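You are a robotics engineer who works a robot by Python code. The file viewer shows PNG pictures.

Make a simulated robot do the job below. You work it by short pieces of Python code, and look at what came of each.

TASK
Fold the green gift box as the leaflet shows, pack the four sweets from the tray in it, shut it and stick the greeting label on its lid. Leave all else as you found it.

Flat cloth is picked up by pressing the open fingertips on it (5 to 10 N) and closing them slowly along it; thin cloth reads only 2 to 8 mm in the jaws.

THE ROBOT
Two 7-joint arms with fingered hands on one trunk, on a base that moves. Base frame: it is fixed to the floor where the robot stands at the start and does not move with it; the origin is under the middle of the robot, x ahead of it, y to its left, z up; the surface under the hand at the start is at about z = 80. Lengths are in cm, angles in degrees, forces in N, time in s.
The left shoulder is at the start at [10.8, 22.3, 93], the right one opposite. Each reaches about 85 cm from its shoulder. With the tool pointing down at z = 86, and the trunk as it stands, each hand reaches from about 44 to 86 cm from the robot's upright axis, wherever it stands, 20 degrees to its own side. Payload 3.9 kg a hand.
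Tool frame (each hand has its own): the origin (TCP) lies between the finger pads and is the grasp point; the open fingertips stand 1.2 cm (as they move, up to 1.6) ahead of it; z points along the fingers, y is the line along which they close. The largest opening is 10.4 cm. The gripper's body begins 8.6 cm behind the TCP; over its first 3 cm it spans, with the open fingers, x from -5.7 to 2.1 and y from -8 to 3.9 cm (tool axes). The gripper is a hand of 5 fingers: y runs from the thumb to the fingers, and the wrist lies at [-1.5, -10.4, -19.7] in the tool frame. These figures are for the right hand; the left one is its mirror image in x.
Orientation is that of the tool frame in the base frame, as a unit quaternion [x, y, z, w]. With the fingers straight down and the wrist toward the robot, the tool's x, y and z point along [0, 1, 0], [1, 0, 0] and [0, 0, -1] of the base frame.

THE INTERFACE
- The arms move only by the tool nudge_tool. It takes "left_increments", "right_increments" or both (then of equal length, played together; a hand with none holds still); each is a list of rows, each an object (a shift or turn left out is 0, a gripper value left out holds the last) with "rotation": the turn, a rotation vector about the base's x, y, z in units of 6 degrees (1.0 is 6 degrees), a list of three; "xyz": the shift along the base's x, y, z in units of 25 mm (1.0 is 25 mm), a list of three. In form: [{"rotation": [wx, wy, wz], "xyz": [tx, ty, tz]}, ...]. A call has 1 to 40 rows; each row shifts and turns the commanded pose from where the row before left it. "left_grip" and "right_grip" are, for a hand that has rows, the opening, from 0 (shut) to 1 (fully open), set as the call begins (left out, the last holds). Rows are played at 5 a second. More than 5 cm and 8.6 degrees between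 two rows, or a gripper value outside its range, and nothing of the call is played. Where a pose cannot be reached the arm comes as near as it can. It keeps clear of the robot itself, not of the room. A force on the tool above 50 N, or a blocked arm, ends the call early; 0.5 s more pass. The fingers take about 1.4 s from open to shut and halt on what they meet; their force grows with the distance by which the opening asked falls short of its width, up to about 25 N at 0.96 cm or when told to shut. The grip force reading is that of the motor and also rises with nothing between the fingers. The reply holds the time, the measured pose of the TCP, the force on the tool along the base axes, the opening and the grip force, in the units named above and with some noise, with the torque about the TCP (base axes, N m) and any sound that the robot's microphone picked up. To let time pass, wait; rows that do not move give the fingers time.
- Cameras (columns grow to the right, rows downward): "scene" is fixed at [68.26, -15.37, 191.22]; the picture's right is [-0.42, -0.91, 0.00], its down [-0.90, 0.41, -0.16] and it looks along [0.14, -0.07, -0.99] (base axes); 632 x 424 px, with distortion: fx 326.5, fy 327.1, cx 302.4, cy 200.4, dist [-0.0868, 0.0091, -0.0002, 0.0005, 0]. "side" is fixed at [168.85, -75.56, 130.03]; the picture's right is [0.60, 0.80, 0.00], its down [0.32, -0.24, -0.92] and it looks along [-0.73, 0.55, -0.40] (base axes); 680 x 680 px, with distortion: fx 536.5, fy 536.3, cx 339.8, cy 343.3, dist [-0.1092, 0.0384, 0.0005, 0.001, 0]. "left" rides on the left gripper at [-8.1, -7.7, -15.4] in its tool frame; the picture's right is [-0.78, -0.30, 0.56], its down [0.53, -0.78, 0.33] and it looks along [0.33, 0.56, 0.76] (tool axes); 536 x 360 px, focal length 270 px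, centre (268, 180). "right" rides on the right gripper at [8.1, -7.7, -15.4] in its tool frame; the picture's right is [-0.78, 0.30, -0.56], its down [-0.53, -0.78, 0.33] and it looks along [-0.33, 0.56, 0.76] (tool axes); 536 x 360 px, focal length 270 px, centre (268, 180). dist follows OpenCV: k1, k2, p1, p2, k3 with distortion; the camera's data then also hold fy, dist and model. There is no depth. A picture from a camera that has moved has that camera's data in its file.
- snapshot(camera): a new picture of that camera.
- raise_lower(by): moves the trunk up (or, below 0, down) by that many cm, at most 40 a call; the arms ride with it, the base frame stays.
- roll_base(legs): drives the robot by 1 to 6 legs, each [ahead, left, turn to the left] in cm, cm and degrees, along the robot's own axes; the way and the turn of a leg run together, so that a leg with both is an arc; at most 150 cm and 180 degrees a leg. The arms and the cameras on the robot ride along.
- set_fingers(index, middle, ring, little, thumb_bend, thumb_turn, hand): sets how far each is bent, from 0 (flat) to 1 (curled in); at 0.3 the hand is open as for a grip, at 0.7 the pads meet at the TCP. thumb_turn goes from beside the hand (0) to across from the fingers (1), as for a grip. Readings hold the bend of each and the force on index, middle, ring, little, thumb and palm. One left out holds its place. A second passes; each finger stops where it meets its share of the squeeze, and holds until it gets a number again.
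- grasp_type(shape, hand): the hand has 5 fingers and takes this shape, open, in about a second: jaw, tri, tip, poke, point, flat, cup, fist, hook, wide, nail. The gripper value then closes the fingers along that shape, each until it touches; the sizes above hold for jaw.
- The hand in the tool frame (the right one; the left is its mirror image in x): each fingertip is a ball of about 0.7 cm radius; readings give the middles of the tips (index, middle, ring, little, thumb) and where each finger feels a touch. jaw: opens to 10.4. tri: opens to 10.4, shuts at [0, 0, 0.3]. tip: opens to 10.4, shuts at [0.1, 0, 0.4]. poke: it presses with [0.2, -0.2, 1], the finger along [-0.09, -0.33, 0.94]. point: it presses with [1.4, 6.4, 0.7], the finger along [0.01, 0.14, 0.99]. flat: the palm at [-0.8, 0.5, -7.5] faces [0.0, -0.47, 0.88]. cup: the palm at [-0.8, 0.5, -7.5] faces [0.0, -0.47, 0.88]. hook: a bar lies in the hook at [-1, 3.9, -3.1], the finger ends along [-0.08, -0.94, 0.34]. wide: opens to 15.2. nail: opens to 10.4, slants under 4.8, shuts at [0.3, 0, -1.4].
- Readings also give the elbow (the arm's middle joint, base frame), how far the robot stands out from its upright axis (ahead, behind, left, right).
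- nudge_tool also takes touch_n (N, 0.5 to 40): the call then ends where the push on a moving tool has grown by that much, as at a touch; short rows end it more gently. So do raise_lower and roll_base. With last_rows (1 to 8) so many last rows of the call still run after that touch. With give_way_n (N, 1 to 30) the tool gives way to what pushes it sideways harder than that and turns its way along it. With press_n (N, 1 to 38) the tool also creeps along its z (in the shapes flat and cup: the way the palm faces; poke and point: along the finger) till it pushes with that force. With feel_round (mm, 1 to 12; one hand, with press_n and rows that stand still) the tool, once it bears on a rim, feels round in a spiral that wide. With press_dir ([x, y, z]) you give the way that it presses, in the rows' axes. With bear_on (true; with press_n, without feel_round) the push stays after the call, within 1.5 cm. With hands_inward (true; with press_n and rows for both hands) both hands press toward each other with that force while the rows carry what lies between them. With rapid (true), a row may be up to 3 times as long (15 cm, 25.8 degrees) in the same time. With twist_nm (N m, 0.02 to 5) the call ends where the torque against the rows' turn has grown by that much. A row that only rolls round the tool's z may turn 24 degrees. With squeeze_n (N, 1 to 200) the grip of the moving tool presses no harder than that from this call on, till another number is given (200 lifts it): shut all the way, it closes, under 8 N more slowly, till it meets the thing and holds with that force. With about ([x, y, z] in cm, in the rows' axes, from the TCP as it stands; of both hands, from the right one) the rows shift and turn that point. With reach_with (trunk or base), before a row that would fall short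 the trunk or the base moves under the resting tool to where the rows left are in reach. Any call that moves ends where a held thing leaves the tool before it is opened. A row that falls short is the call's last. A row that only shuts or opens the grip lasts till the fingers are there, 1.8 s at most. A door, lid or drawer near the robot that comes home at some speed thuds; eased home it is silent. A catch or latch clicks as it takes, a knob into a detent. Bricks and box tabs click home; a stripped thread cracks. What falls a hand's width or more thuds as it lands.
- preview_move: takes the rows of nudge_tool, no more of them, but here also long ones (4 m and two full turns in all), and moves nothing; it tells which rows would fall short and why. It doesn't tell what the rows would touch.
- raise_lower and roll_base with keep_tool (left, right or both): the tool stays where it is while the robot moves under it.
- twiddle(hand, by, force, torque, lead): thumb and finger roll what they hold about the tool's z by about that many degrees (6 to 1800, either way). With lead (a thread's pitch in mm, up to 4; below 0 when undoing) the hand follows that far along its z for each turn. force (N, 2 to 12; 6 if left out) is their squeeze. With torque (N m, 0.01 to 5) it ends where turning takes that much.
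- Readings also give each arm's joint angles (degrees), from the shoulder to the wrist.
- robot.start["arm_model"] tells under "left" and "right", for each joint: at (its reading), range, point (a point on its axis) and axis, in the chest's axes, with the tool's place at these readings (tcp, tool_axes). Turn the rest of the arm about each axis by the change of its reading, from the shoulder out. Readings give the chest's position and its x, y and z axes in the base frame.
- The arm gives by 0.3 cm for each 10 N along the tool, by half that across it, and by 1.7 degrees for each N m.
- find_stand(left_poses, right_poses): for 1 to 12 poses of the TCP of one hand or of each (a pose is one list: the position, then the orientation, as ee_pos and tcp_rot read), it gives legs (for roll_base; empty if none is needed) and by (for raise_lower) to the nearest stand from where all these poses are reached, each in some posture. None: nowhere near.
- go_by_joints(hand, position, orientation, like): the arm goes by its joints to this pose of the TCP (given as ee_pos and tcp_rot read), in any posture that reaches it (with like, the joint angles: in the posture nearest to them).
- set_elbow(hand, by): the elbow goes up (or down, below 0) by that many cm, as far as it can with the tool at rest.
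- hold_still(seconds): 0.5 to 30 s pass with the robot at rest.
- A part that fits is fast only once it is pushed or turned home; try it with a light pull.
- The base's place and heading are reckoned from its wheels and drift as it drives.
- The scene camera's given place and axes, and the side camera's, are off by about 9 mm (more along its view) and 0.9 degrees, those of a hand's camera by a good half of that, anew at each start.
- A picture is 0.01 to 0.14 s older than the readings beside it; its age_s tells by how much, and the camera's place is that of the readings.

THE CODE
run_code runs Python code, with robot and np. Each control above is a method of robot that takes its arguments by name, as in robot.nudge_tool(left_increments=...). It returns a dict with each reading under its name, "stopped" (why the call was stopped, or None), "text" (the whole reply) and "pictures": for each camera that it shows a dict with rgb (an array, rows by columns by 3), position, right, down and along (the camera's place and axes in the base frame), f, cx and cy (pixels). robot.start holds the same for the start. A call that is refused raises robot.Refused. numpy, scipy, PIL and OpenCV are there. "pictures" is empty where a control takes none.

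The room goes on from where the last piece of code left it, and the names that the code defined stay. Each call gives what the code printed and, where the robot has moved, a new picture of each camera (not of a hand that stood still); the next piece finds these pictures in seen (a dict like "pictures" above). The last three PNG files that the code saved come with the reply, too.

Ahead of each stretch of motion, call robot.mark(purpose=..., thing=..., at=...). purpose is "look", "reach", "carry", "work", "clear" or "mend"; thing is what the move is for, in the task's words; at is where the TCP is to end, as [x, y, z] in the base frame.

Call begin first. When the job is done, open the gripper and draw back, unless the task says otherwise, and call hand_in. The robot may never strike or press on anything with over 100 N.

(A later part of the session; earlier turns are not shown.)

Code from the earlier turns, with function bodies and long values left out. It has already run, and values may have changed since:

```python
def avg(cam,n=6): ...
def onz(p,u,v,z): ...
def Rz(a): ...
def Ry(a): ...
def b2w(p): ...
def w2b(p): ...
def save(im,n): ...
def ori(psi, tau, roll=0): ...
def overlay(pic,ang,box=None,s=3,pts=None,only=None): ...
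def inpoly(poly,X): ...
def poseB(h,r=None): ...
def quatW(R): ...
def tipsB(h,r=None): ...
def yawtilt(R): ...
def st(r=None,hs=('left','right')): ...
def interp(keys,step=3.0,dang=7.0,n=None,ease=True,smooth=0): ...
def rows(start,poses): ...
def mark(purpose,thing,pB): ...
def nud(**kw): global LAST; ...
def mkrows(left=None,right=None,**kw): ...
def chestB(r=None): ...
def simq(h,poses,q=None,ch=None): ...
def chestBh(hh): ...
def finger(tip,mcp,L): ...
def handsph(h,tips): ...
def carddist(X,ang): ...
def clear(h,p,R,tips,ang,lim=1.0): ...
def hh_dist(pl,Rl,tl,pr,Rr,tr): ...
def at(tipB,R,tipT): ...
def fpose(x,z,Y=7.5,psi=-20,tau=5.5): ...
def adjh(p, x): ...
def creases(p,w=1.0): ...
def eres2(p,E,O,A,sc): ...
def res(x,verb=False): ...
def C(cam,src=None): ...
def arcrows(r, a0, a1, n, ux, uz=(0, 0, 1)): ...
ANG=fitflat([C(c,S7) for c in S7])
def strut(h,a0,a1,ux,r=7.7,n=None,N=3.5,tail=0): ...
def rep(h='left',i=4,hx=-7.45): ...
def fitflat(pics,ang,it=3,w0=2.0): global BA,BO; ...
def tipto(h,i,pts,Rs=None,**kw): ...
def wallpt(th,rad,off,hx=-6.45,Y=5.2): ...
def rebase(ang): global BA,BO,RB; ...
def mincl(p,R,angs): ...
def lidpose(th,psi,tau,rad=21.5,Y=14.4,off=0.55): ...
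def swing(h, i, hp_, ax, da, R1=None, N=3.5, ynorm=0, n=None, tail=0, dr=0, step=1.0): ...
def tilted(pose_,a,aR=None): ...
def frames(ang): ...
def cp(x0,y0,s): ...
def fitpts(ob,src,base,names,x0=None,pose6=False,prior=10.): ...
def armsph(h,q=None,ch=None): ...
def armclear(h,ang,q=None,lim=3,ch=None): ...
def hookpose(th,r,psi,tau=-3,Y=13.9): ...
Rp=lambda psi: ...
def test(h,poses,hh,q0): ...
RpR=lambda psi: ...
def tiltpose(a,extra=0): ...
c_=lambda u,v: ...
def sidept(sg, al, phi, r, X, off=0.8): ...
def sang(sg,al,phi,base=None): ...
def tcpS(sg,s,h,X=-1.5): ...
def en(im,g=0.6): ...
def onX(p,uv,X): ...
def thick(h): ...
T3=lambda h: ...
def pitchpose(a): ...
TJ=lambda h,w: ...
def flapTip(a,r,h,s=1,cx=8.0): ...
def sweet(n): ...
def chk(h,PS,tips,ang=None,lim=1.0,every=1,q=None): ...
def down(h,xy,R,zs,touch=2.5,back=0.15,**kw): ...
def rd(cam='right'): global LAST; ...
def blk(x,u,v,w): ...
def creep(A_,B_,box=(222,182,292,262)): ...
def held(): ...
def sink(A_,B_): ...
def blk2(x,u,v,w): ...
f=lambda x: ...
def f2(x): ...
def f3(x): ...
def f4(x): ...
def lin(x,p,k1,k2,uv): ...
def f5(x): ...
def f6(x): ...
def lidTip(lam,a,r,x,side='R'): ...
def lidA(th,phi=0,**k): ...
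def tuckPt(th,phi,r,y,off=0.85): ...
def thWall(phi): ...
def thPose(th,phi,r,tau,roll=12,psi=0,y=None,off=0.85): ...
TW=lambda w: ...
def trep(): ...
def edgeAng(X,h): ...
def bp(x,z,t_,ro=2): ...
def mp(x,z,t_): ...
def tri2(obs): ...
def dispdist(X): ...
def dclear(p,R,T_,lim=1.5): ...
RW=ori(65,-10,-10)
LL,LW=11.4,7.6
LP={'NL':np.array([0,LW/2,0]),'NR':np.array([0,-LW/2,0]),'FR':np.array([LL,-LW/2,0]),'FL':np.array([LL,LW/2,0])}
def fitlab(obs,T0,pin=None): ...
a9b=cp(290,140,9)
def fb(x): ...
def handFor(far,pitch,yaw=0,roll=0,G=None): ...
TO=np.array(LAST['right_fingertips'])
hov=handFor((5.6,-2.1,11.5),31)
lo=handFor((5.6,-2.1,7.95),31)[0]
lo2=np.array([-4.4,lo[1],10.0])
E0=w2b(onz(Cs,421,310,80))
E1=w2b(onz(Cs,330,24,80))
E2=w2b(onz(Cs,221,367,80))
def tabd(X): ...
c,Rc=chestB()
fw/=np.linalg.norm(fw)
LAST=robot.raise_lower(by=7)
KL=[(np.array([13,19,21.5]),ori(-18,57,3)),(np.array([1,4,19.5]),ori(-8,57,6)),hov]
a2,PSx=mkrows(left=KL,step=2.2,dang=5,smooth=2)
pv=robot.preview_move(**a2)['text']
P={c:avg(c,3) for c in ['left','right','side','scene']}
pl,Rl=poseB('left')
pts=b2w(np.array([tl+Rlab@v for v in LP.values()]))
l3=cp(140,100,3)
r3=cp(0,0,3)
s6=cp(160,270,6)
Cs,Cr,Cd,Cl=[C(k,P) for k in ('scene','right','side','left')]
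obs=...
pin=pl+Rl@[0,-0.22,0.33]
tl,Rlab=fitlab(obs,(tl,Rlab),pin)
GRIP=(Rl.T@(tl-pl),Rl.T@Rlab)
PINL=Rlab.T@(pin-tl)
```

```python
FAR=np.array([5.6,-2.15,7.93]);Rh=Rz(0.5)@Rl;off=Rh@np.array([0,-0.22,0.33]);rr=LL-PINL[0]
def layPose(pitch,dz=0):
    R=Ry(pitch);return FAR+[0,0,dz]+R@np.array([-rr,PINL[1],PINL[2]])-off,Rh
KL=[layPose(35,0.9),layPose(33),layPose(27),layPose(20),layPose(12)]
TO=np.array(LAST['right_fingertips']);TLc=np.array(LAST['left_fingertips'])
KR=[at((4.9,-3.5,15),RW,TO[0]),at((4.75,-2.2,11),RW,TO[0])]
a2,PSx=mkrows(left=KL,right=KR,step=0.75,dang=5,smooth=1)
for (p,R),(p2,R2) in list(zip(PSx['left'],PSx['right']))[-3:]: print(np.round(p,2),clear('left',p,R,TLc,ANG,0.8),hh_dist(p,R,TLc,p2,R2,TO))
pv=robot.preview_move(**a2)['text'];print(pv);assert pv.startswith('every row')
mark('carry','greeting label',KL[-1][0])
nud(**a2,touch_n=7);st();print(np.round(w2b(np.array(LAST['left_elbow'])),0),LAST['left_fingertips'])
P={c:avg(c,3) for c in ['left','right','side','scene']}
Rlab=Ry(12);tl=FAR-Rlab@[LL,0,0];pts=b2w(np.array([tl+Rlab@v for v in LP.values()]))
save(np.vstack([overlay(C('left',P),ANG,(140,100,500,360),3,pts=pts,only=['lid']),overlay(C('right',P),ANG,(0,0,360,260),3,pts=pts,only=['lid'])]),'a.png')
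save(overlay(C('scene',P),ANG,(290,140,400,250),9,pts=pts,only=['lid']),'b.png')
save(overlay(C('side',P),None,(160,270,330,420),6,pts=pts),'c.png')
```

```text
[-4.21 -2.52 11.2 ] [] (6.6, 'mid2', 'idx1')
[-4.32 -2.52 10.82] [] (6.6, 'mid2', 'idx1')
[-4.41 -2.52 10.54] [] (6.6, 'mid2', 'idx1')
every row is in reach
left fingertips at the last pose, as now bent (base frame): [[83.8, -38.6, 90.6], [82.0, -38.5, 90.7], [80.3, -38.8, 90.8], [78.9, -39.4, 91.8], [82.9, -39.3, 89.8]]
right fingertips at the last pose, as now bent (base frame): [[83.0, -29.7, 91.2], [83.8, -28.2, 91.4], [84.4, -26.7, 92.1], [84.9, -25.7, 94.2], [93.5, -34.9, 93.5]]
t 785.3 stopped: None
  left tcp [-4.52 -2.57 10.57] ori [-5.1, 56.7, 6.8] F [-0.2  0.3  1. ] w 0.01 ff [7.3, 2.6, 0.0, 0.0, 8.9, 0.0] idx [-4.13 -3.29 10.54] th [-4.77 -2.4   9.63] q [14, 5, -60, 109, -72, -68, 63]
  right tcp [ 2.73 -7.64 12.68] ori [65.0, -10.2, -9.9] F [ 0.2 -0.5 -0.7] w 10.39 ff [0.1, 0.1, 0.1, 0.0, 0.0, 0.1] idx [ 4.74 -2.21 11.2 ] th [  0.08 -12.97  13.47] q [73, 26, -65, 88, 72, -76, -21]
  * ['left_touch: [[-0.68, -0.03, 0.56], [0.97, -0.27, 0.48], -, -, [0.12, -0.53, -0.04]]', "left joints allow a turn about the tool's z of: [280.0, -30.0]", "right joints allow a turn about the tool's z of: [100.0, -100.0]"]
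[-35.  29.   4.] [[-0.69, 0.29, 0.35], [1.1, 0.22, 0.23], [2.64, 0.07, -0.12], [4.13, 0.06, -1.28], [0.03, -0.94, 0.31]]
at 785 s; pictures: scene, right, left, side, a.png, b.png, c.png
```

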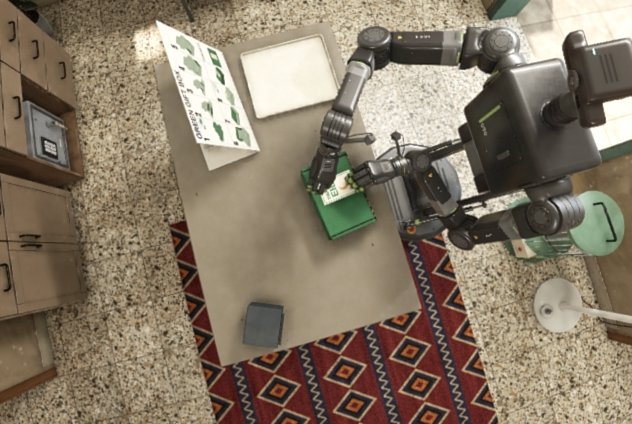

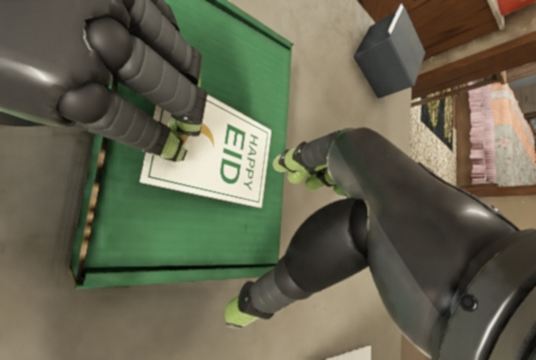

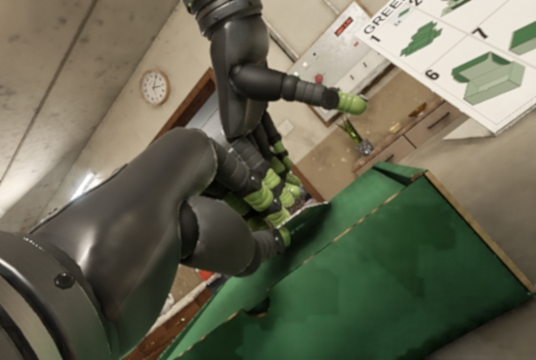

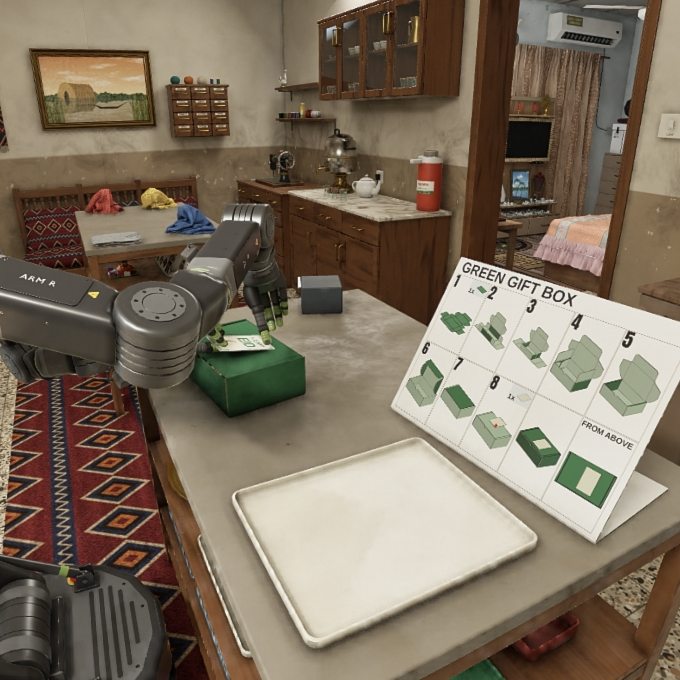

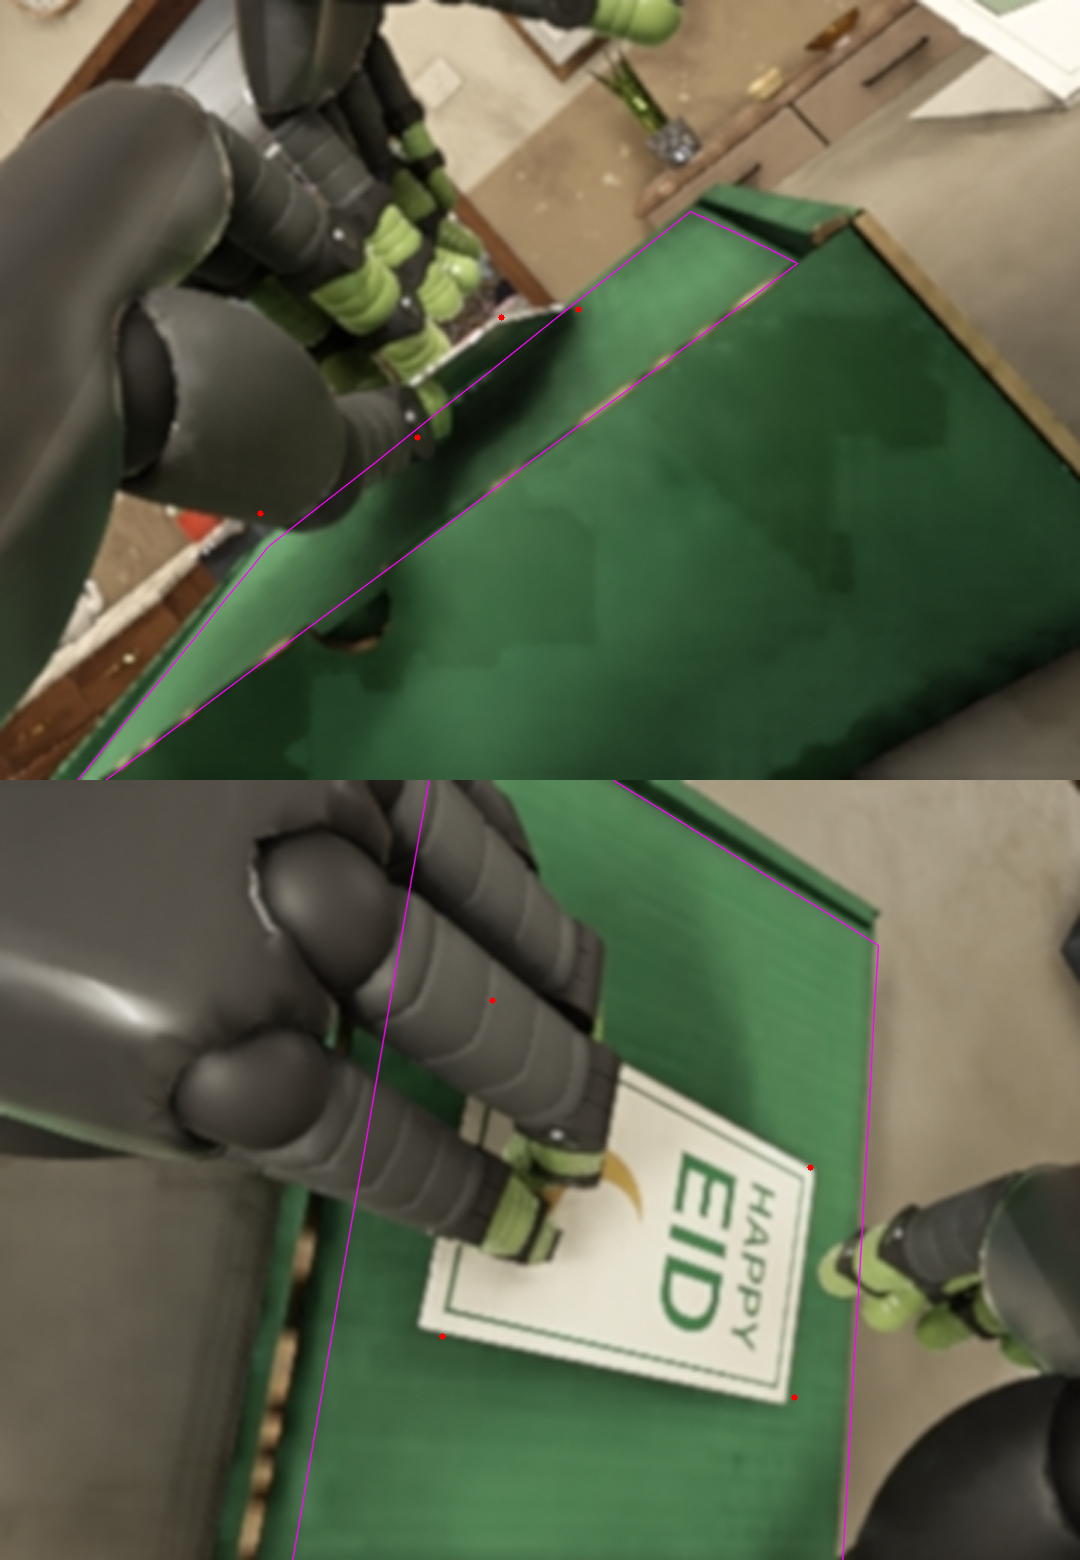

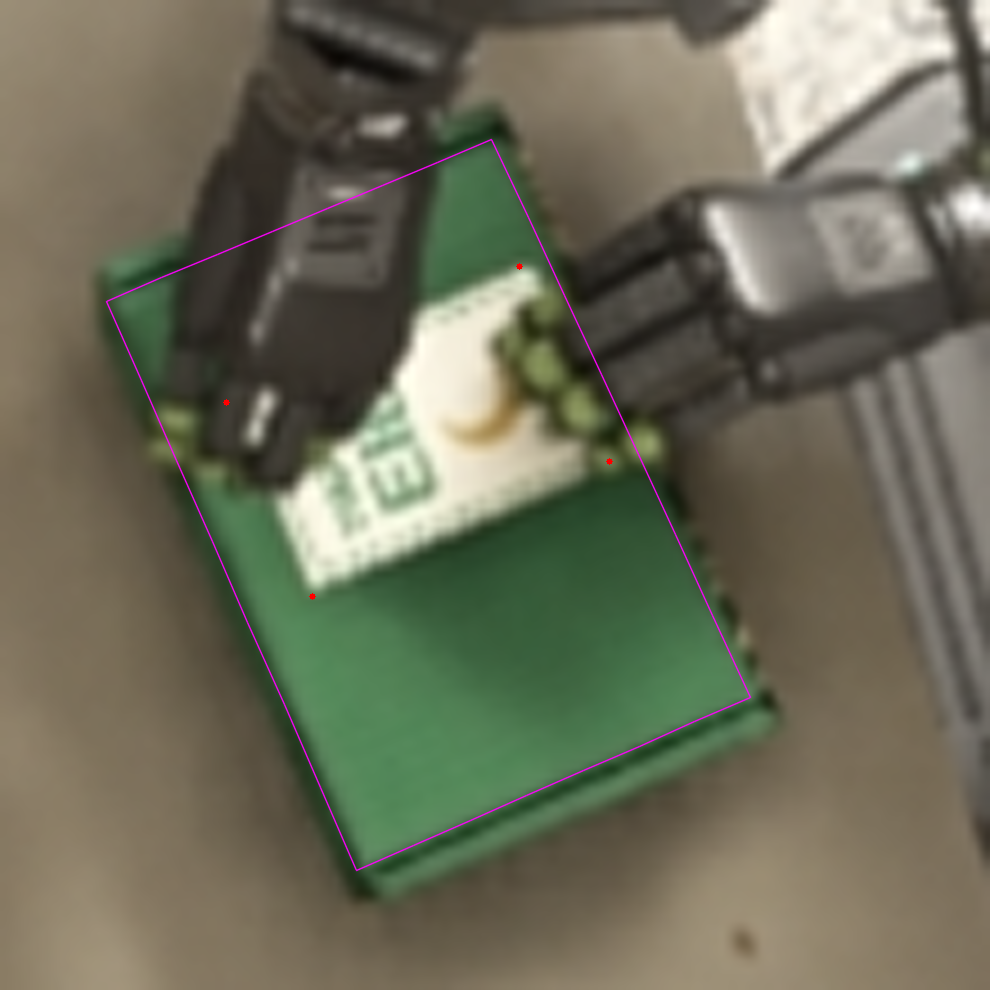

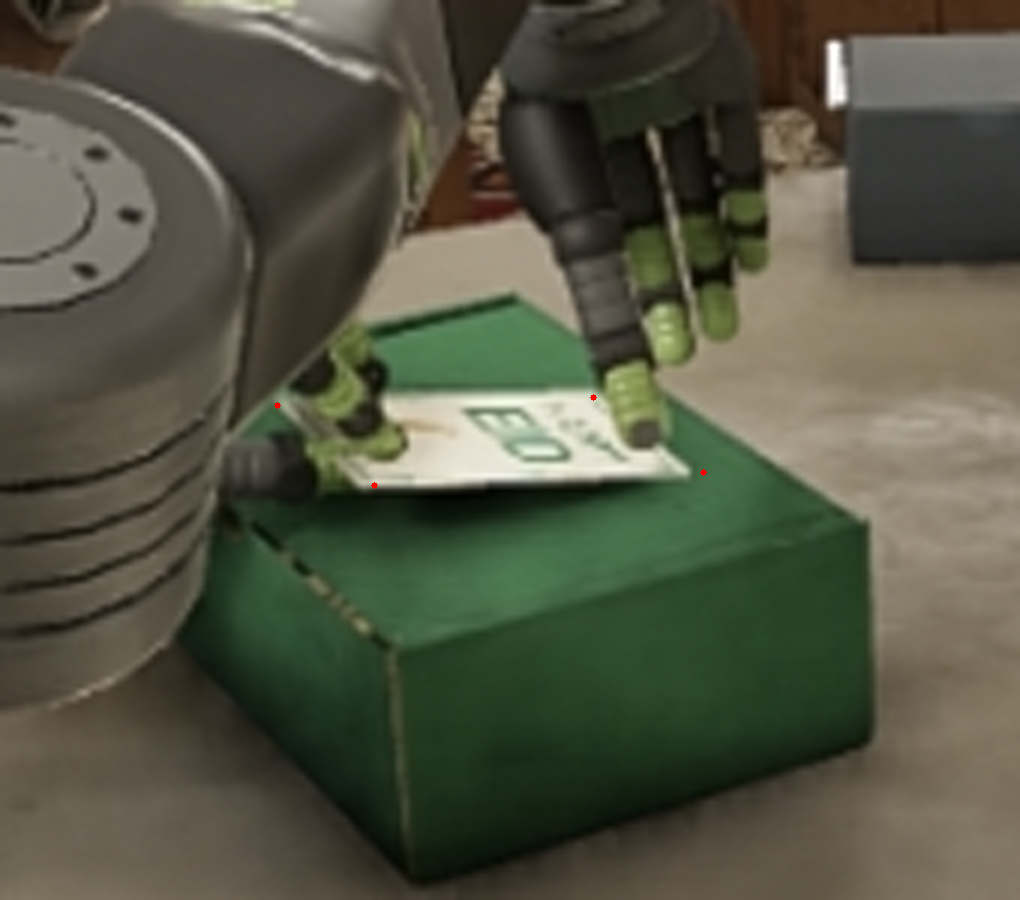

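```python
Cs,Cr,Cd,Cl=[C(k,P) for k in ('scene','right','side','left')]
obs=[(Cr,'NR',r3(419,547)),(Cr,'FR',r3(787,623)),(Cr,'FL',r3(814,390)),(Cs,'FL',a9b(313,593)),(Cs,'NR',a9b(533,265)),(Cd,'FR',s6(694,478)),(Cd,'NR',s6(362,490)),(Cl,'NR',l3(502,317))]
pl,Rl=poseB('left');tl,Rlab=fitlab(obs,(tl,Rlab))
print({k:np.round(tl+Rlab@v,2) for k,v in LP.items()})
far=tl+Rlab@[LL,0,0];dy=np.clip(far[1]-tl[1],-0.5,0.5)*0.88;dx=np.clip(5.6-far[0],-0.4,0.4);print(np.round(far,2),dx,dy)
pr,Rr=poseB('right');ti=tipsB('right')[0]
lrows=rows((pl,Rl),[(pl+np.array([dx,dy,-0.25])*f_,Rl) for f_ in (0.35,0.7,1.0)])
tgt=np.array([far[0]+dx-0.95,far[1]]);sh_=np.r_[tgt-ti[:2],0]
zs=[-0.6,-1.2,-1.6,-1.85,-2.05,-2.25,-2.45,-2.65,-2.85]
rr_=rows((pr,Rr),[(pr+sh_*min(1,(i+1)/2)+[0,0,z],Rr) for i,z in enumerate(zs)])
mark('work','greeting label',pr+sh_+[0,0,-2.2])
nud(left_increments=lrows,right_increments=rr_[:3]);st()
nud(right_increments=rr_[3:],touch_n=2.5);st()
save(overlay(C('right',{'right':avg('right',2)}),ANG,(0,0,360,300),3,pts=pts,only=['lid']),'a.png')
```

```text
rms 0.63 centre [-0.28 -2.28  9.33] yaw,pitch,roll [-1.2 11.4  2.3]
{'NL': array([-5.76,  1.64, 10.61]), 'NR': array([-5.98, -5.96, 10.31]), 'FR': array([ 5.19, -6.2 ,  8.06]), 'FL': array([5.42, 1.39, 8.36])}
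[ 5.3  -2.4   8.21] 0.2956550263217519 -0.21290730508688957
t 786.3 stopped: None
  left tcp [-4.2  -2.69 10.21] ori [-5.2, 56.8, 6.8] F [ 0.1 -0.1  1.2] w 0.01 ff [7.9, 2.8, 0.0, 0.1, 9.6, 0.0] idx [-3.81 -3.42 10.18] th [-4.44 -2.53  9.26] q [15, 5, -60, 108, -73, -68, 64]
  right tcp [ 2.53 -7.77 11.01] ori [65.0, -10.2, -9.9] F [0.2 1.  0.2] w 10.39 ff [0.1, 0.0, 0.0, 0.0, 0.0, 0.0] idx [ 4.55 -2.35  9.53] th [ -0.12 -13.1   11.8 ] q [72, 27, -66, 88, 70, -74, -22]
  * ['left_touch: [[-0.7, -0.14, 0.56], [0.91, -0.21, 0.72], -, -, [0.02, -0.63, -0.42]]', "left joints allow a turn about the tool's z of: [280.0, -30.0]", "right joints allow a turn about the tool's z of: [100.0, -100.0]"]
t 788.0 stopped: stopped in row 6 (right hand): the force on the tool changed by as much as was asked; the commanded pose now lies on the row's line, as far along as the tool got
  left tcp [-4.3  -2.7  10.64] ori [-5.1, 56.9, 6.8] F [0.4 0.  1.4] w 0.01 ff [6.8, 2.5, 0.0, 0.1, 8.3, 0.0] idx [-3.91 -3.42 10.61] th [-4.54 -2.53  9.69] q [15, 4, -60, 108, -72, -68, 63]
  right tcp [ 2.53 -7.82 10.53] ori [65.0, -10.2, -9.9] F [-0.3 -0.2 -0.4] w 10.39 ff [0.0, 0.0, 0.0, 0.0, 0.0, 0.1] idx [ 4.6  -2.49  9.15] th [ -0.13 -13.14  11.32] q [71, 27, -66, 88, 70, -74, -22]
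  * ['left_touch: [[-0.61, -0.03, 0.62], [1.01, -0.26, 0.49], -, -, [0.07, -0.65, -0.34]]', "right joints allow a turn about the tool's z of: [100.0, -100.0]", "stopped in row 6 (right hand): the force on the tool changed by as much as was asked; the commanded pose now lies on the row's line, as far along as the tool got"]
at 788 s; pictures: scene, right, side, a.png
```

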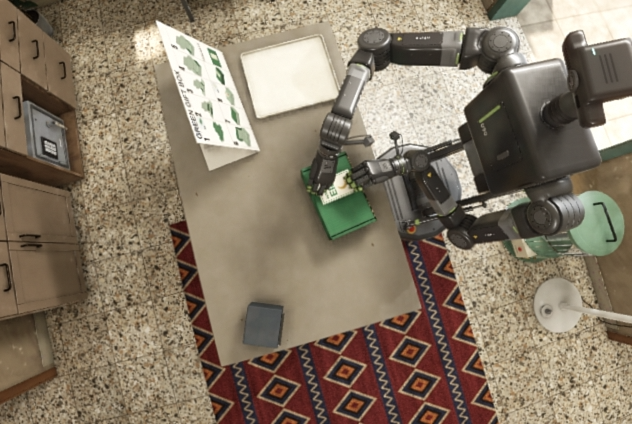

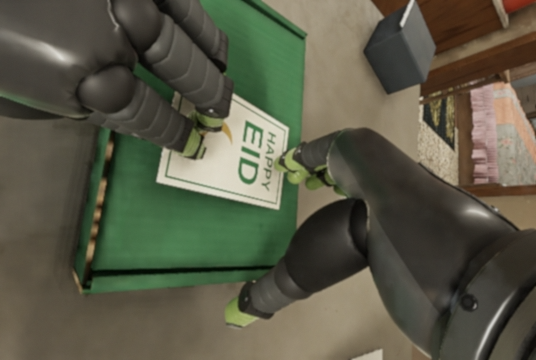

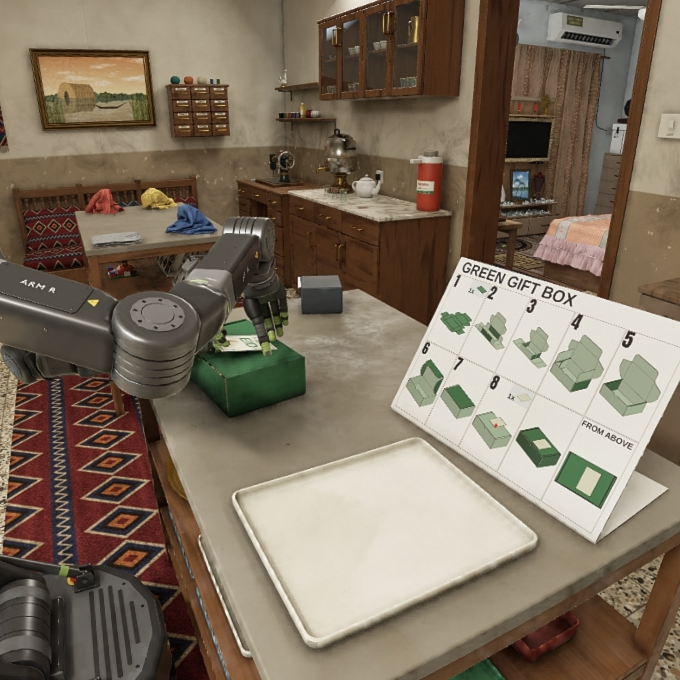

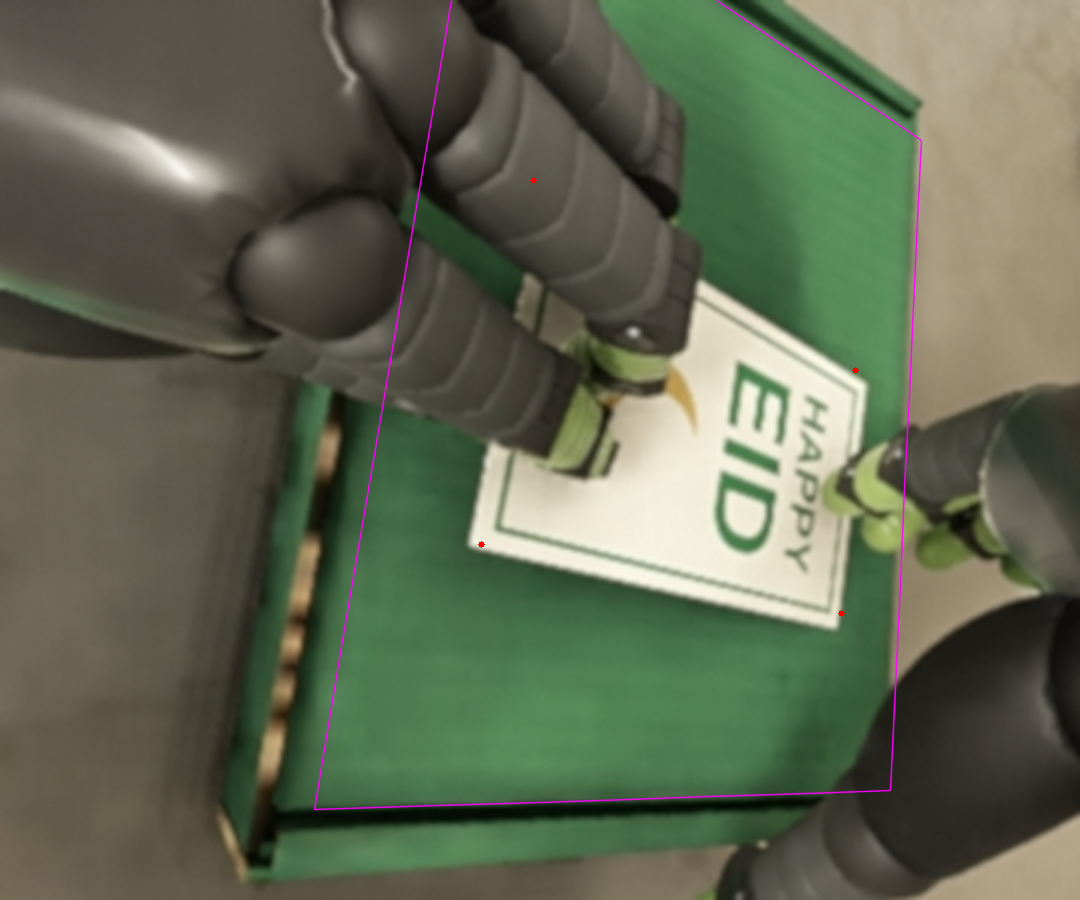

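```python
pr,Rr=poseB('right')
mark('work','greeting label',pr+[0,0,-0.3])
nud(right_increments=[{}]*4,press_n=2.5,press_dir=[0,0,-1],bear_on=True);st()
assert LAST['right_finger forces'][0]>1.0
pl,Rl=poseB('left');print(np.round(tipsB('left')[4],2))
mark('clear','greeting label',pl+[-3,0,0.6])
nud(left_increments=[{}],left_grip=1.7/15.2);st(hs=('left',))
pl,Rl=poseB('left');zt=tipsB('left')[4][2];up=max(0.1,9.05-zt)
nud(left_increments=rows((pl,Rl),[(pl+[-0.5,0,up*0.5],Rl),(pl+[-1.3,0,up],Rl),(pl+[-2.2,0,up+0.2],Rl),(pl+[-3.0,0,up+0.8],Rl)]));st()
P={c:avg(c,2) for c in ['right','side']}
tlT=np.array([-5.8,-2.15,7.85]);pts=b2w(np.array([tlT+v for v in LP.values()]))
save(overlay(C('right',P),ANG,(0,0,360,300),3,pts=pts,only=['lid']),'a.png')
save(overlay(C('side',P),None,(160,270,330,420),6,pts=pts),'c.png')
```

```text
t 789.1 stopped: None
  left tcp [-4.32 -2.71 10.65] ori [-5.1, 56.9, 6.7] F [-0.4 -0.5 -0.1] w 0.01 ff [7.6, 1.4, 0.1, 0.0, 8.5, 0.0] idx [-3.93 -3.44 10.62] th [-4.56 -2.54  9.7 ] q [15, 4, -60, 108, -72, -68, 63]
  right tcp [ 2.57 -7.71 10.42] ori [65.0, -10.2, -9.9] F [-0.7 -0.4  1.4] w 10.39 ff [1.1, 0.0, 0.0, 0.1, 0.0, 0.0] idx [ 4.65 -2.39  9.04] th [ -0.08 -13.04  11.21] q [71, 26, -66, 88, 70, -74, -22]
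  * ['left_mean force: [0.03, 0.42, 0.78]', 'left_touch: [[-0.69, -0.06, 0.62], [1.01, -0.29, 0.48], -, -, [0.03, -0.56, -0.23]]', 'right_mean force: [-0.43, -0.06, 0.59]', 'right_still pressing with: 2.5', 'right_touch: [[0.94, 5.97, 0.83], -, -, -, -]', "right joints allow a turn about the tool's z of: [100.0, -100.0]"]
[-4.56 -2.54  9.7 ]
t 790.5 stopped: None
  left tcp [-4.33 -2.71 10.63] ori [-5.2, 56.8, 6.8] F [0.2 0.4 0.2] w 1.84 ff [0.0, 0.0, 0.0, 0.0, 0.2, 0.0] idx [-3.18 -3.56 11.66] th [-5.1  -2.45  8.93] q [15, 4, -60, 108, -72, -68, 63]
  * ['left_mean force: [0.04, 0.16, -0.06]', 'right_mean force: [0.15, -0.17, 1.59]', 'right_still pressing with: 2.5', 'right_touch: [[0.87, 6.03, 0.85], -, -, -, -]', "left joints allow a turn about the tool's z of: [280.0, -30.0]"]
t 792.5 stopped: None
  left tcp [-7.23 -2.84 11.59] ori [-5.1, 56.8, 6.8] F [ 0.4  0.5 -0.2] w 1.78 ff [0.0, 0.1, 0.0, 0.0, 0.1, 0.0] idx [-6.08 -3.69 12.62] th [-7.8  -2.75 10.  ] q [12, 4, -62, 112, -75, -70, 60]
  right tcp [ 2.54 -7.76 10.06] ori [64.9, -9.8, -9.9] F [-0.8 -0.9  3.5] w 10.39 ff [0.0, 3.1, 0.0, 0.1, 0.0, 0.0] idx [ 4.67 -2.45  8.75] th [ -0.11 -13.1   10.81] q [70, 27, -66, 88, 70, -73, -22]
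  * ['right_still pressing with: 2.5', 'right_touch: [-, [-0.68, 6.24, 1.2], -, -, -]', "left joints allow a turn about the tool's z of: [260.0, -30.0]"]
at 792 s; pictures: scene, right, left, side, a.png, c.png
```

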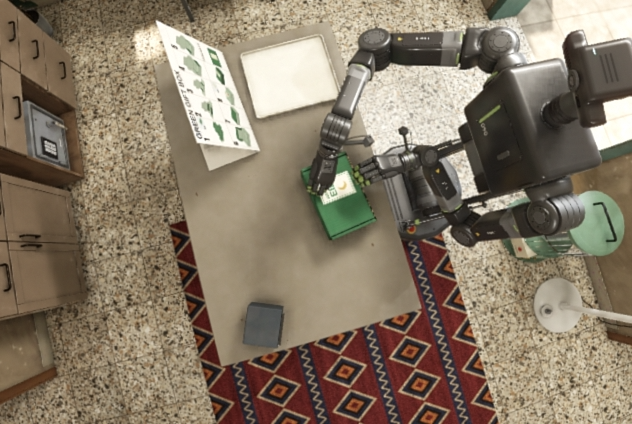

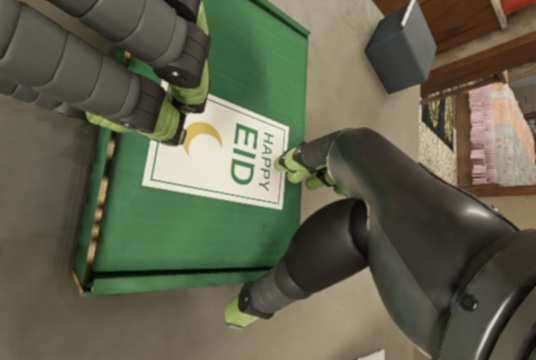

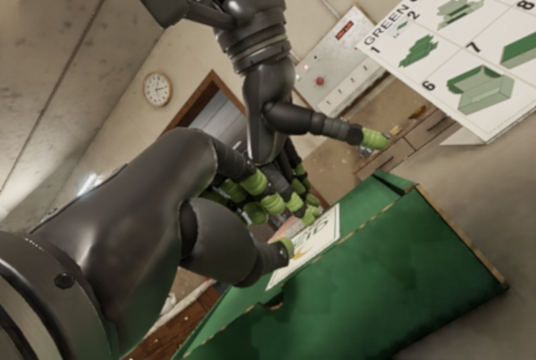

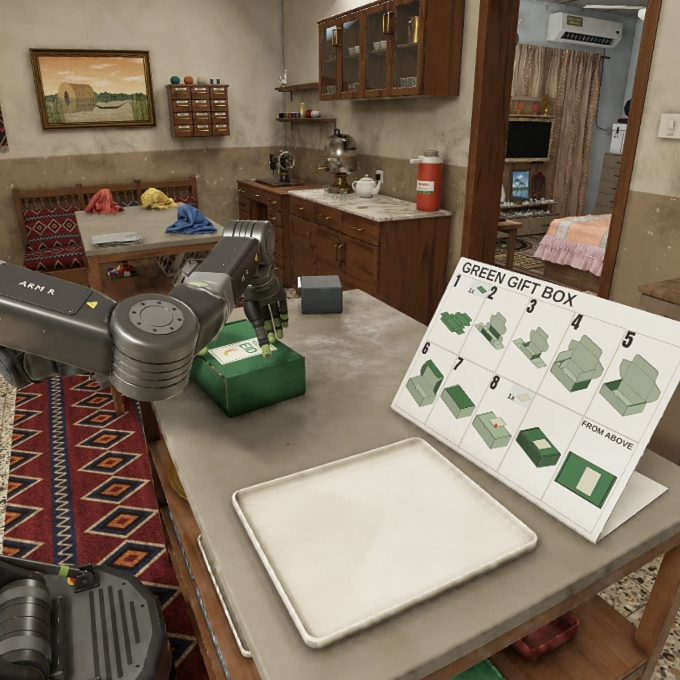

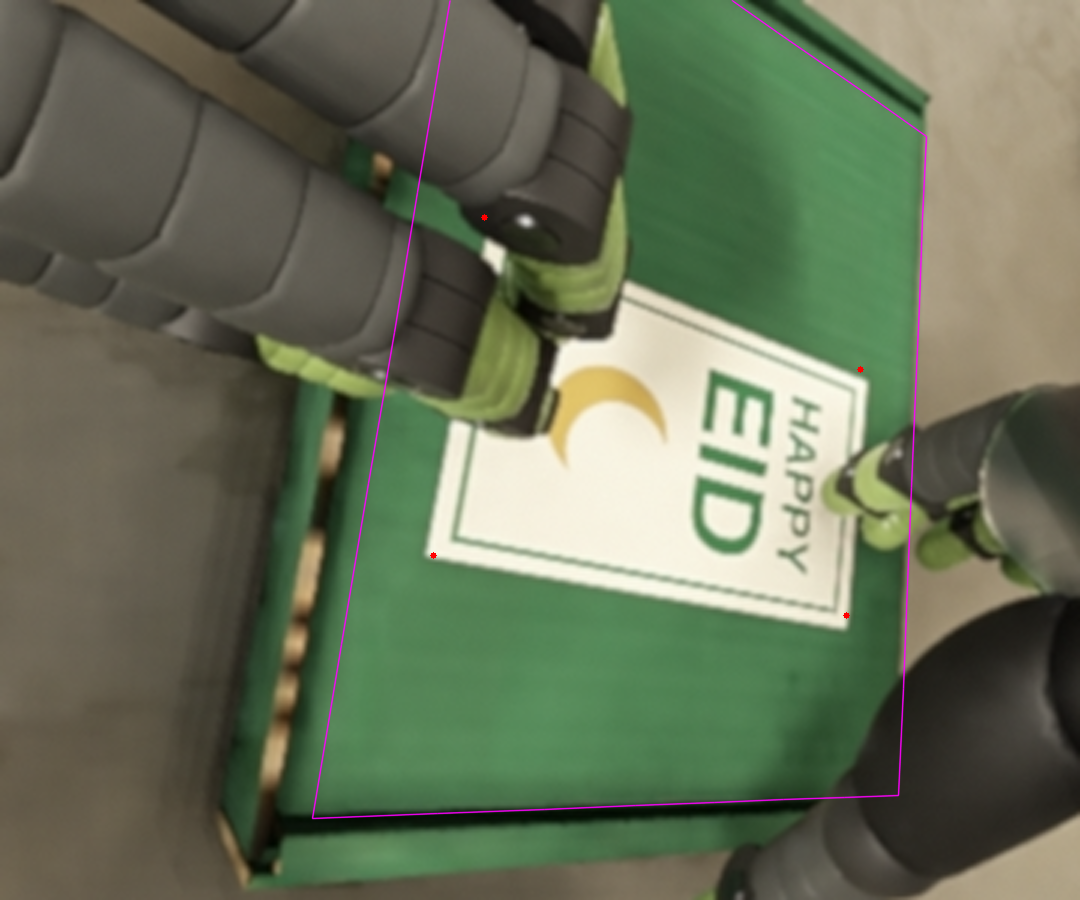

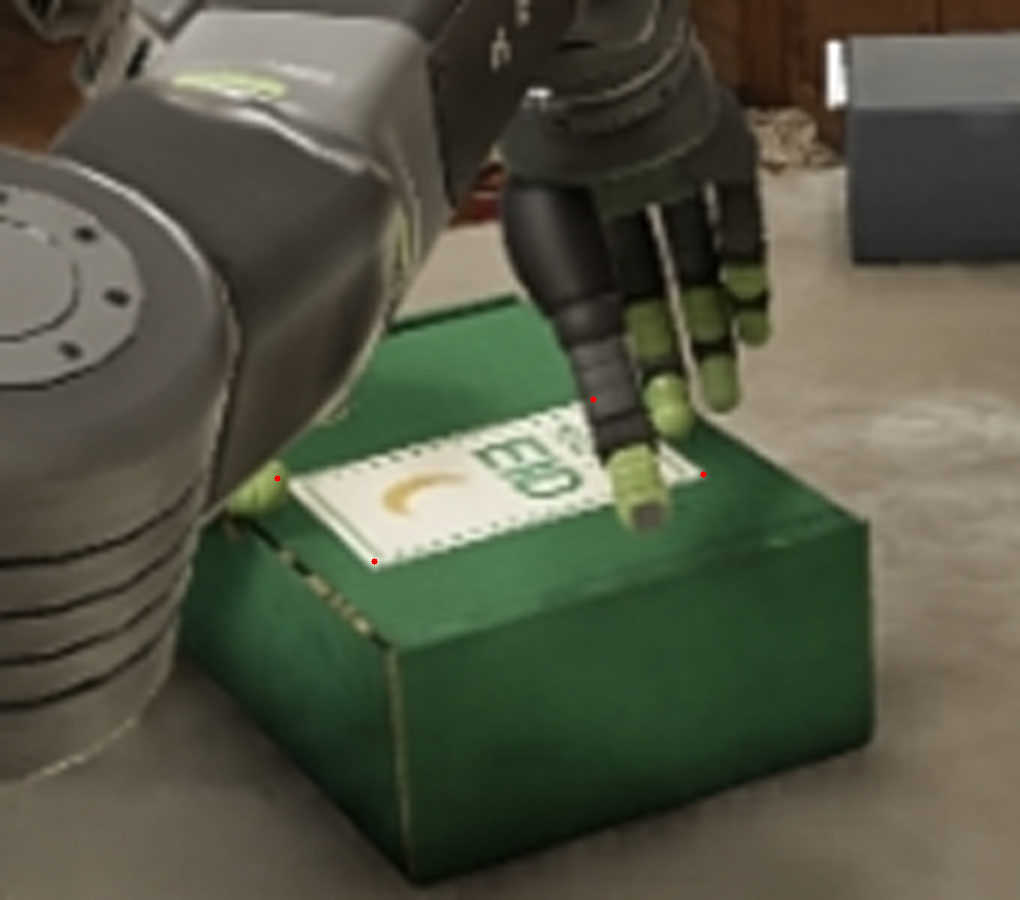

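```python
TO=np.array(LAST['right_fingertips']);TLc=np.array(LAST['left_fingertips']);pr,Rr=poseB('right');pl,Rl=poseB('left')
RP=ori(65,-10,3);tm=TO[1]
KL1=[(pl+[-0.8,1.5,2.8],ori(-6,56,6)),(np.array([-8,4,18.]),ori(-9,54,4))]
KR=[(pr+[-0.3,0,1.1],Rr),at((2,-2.3,10.0),ori(65,-10,-2),tm),at((0,-2.3,9.3),RP,tm)]
a2,PSx=mkrows(left=KL1,right=KR,step=1.8,dang=4,smooth=1)
for (p,R),(p2,R2) in zip(PSx['left'],PSx['right']): print(np.round(p,1),clear('left',p,R,TLc,ANG,0.8),clear('right',p2,R2,TO,ANG,0.3),hh_dist(p,R,TLc,p2,R2,TO)[0])
KL2=[(np.array([-7,14,24.]),ori(-14,48,0)),(np.array([-5,23,27.]),ori(-17,42,-3))]
rest=interp([KL1[-1]]+KL2,step=2.8,dang=5,smooth=1)
o=simq('left',PSx['left']+rest);ds=[]
for qq in o:
    S,N,pts_=armsph('left',qq[0]);ds.append((tabd(S[:,:3])-S[:,3]).min())
print(max(x[1] for x in o),round(min(ds),1),o[-1])
pv=robot.preview_move(left_increments=a2['left_increments']+rows(KL1[-1],rest))['text'];print(pv)
if pv.startswith('every row') and min(ds)>4:
    mark('reach','greeting label',KR[-1][0])
    nud(**a2);st()
    mark('clear','greeting label',KL2[-1][0])
    a3,_=mkrows(left=KL2,step=2.8,dang=5,smooth=1)
    nud(**a3,left_grip=0.7);st()
    mark('work','greeting label',KR[-1][0]+[0,0,-0.7])
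    nud(right_increments=[{}]*8,press_n=8,press_dir=[0,0,-1]);st(hs=('right',));print(np.round(tipsB('right'),2))
    P={c:avg(c,2) for c in ['right']}
    save(overlay(C('right',P),ANG,(0,0,400,330),3,pts=pts,only=['lid']),'a.png')
```

```text
[-7.5 -2.4 12.5] [] [] 5.3
[-7.8 -1.7 13.6] [] [] 5.3
[-8.  -0.6 14.8] [] [] 5.7
[-8.   0.6 15.7] [] [] 5.3
[-8.   2.  16.6] [] [] 5.1
[-8.   3.2 17.4] [] [] 5.5
[-8.  4. 18.] [] [] 5.9
5.8 13.6 ([27, 83, -22, 144, 25, -46, 72], 3.1, 7)
left hand would fall short: row 10, 11, 12, 13, 14, 15, 16 (row 10: joint 4 at its end (1 is at the shoulder); short by 1.7 cm and 1.0 degrees; the last pose is in reach with the trunk moved by -20.0 cm; with reach_with the robot looks for a place from which the rows are in reach)
left fingertips at the last pose, as now bent (base frame): [[58.5, -37.3, 107.7], [56.9, -36.8, 107.6], [55.2, -36.4, 107.8], [53.6, -36.6, 108.8], [57.3, -39.6, 105.6]]
at 792 s; pictures: scene, side
```

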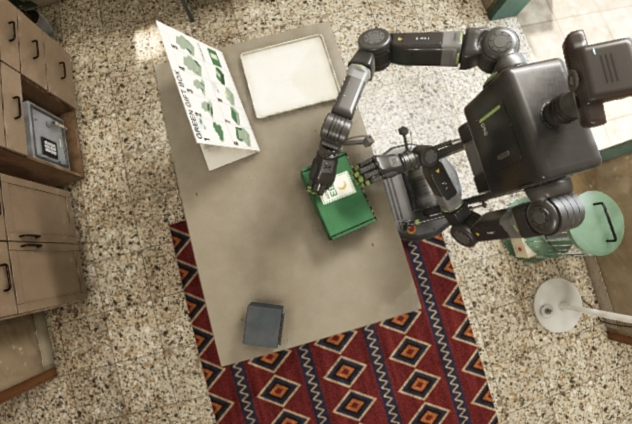

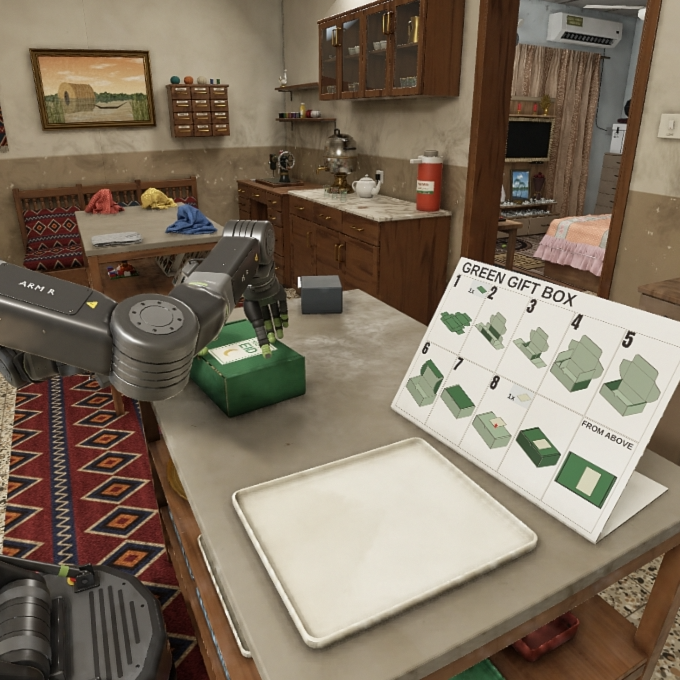

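```python
KL1=[(pl+[-0.6,1.8,2.8],ori(-6,56,6)),(np.array([-6.0,6,17.]),ori(-9,54,4))]
KL2=[(np.array([-1,14,20.]),ori(-14,50,0)),(np.array([5,25,22.]),ori(-19,46,-3))]
a2,PSx=mkrows(left=KL1,right=KR,step=1.9,dang=4,smooth=1)
rest=interp([KL1[-1]]+KL2,step=2.8,dang=5,smooth=1)
d1=min(hh_dist(p,R,TLc,p2,R2,TO)[0] for (p,R),(p2,R2) in zip(PSx['left'],PSx['right']));d2=min(hh_dist(p,R,TW(min(10.6,2+2*i)),*KR[-1],TO)[0] for i,(p,R) in enumerate(rest,1))
c2=[clear('left',p,R,TW(min(10.6,2+2*i)),ANG,1.5) for i,(p,R) in enumerate(rest,1)]
o=simq('left',PSx['left']+rest);ds=[]
for qq in o:
    S,N,pts_=armsph('left',qq[0]);ds.append((tabd(S[:,:3])-S[:,3]).min())
print(d1,d2,c2,max(x[1] for x in o),max(x[0][3] for x in o),round(min(ds),1),o[-1])
pv=robot.preview_move(left_increments=a2['left_increments']+rows(KL1[-1],rest))['text'];print(pv)
if pv.startswith('every row') and min(ds)>4 and min(d1,d2)>3 and not any(c2):
    mark('reach','greeting label',KR[-1][0])
    nud(**a2);st()
    mark('clear','greeting label',KL2[-1][0])
    a3,_=mkrows(left=KL2,step=2.8,dang=5,smooth=1)
    nud(**a3,left_grip=0.7);st()
    mark('work','greeting label',KR[-1][0]+[0,0,-0.7])
    nud(right_increments=[{}]*8,press_n=8,press_dir=[0,0,-1]);st(hs=('right',));print(np.round(tipsB('right'),2))
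    P={c:avg(c,2) for c in ['right']}
    save(overlay(C('right',P),ANG,(0,0,400,330),3,pts=pts,only=['lid']),'a.png')
```

```text
5.1 7.6 [[], [], [], [], [], [], [], [], [], []] 0.0 140 14.4 ([11, 58, -11, 132, 11, -42, 53], 0.0, 0)
every row is in reach
left fingertips at the last pose, as now bent (base frame): [[56.9, -27.3, 102.9], [55.3, -26.8, 102.7], [53.6, -26.4, 103.0], [52.0, -26.5, 103.9], [55.7, -29.4, 100.5]]
t 794.5 stopped: None
  left tcp [-6.09  5.98 16.95] ori [-9.2, 54.4, 4.2] F [-0.6  0.1 -0.3] w 1.78 ff [0.0, 0.0, 0.1, 0.0, 0.0, 0.0] idx [-4.95  5.09 17.96] th [-6.72  6.05 15.38] q [11, 17, -52, 134, -56, -68, 50]
  right tcp [-3.31 -6.91 10.65] ori [65.2, -10.3, 2.7] F [-0.2 -0.3  0. ] w 10.39 ff [0.1, 0.0, 0.1, 0.1, 0.0, 0.0] idx [-1.48 -1.48  9.37] th [ -5.78 -12.32  11.48] q [69, 29, -63, 92, 80, -80, -18]
  * ["left joints allow a turn about the tool's z of: [320.0, -50.0]", "right joints allow a turn about the tool's z of: [200.0, -140.0]"]
t 796.9 stopped: None
  left tcp [ 5.07 25.03 21.46] ori [-19.0, 45.8, -3.2] F [-0.5 -0.  -1. ] w 10.52 ff [0.0, 0.0, 0.0, 0.0, 0.0, 0.0] idx [ 8.99 23.27 25.65] th [ 1.11 26.14 17.11] q [13, 63, -16, 131, 6, -40, 62]
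  right tcp [-3.25 -6.94 10.26] ori [65.2, -10.2, 2.6] F [-0.4  0.1  1.4] w 10.39 ff [0.0, 0.9, 0.0, 0.0, 0.0, 0.0] idx [-1.42 -1.51  8.99] th [ -5.72 -12.35  11.08] q [68, 29, -63, 92, 80, -80, -19]
  * ['right_touch: [-, [-1.49, 6.18, 1.25], -, -, -]', "left joints allow a turn about the tool's z of: [30.0, -110.0]"]
t 799.0 stopped: None
  right tcp [-3.19 -6.76 10.11] ori [65.3, -9.4, 2.5] F [-1.3 -1.5  7.4] w 10.39 ff [0.1, 8.4, 0.0, 0.0, 0.0, 0.0] idx [-1.35 -1.31  8.93] th [ -5.66 -12.18  10.84] q [68, 30, -63, 92, 80, -79, -19]
  * ['left_mean force: [0.06, 0.09, 0.05]', 'right_mean force: [0.23, -0.49, 5.63]', 'right_touch: [-, [-1.62, 6.13, 1.22], -, -, -]', "right joints allow a turn about the tool's z of: [200.0, -140.0]"]
[[ -1.35  -1.31   8.93]
 [  0.11  -2.13   8.72]
 [  1.85  -2.56   9.07]
 [  3.22  -3.18  10.93]
 [ -5.66 -12.18  10.84]]
at 799 s; pictures: scene, right, left, side, a.png
```

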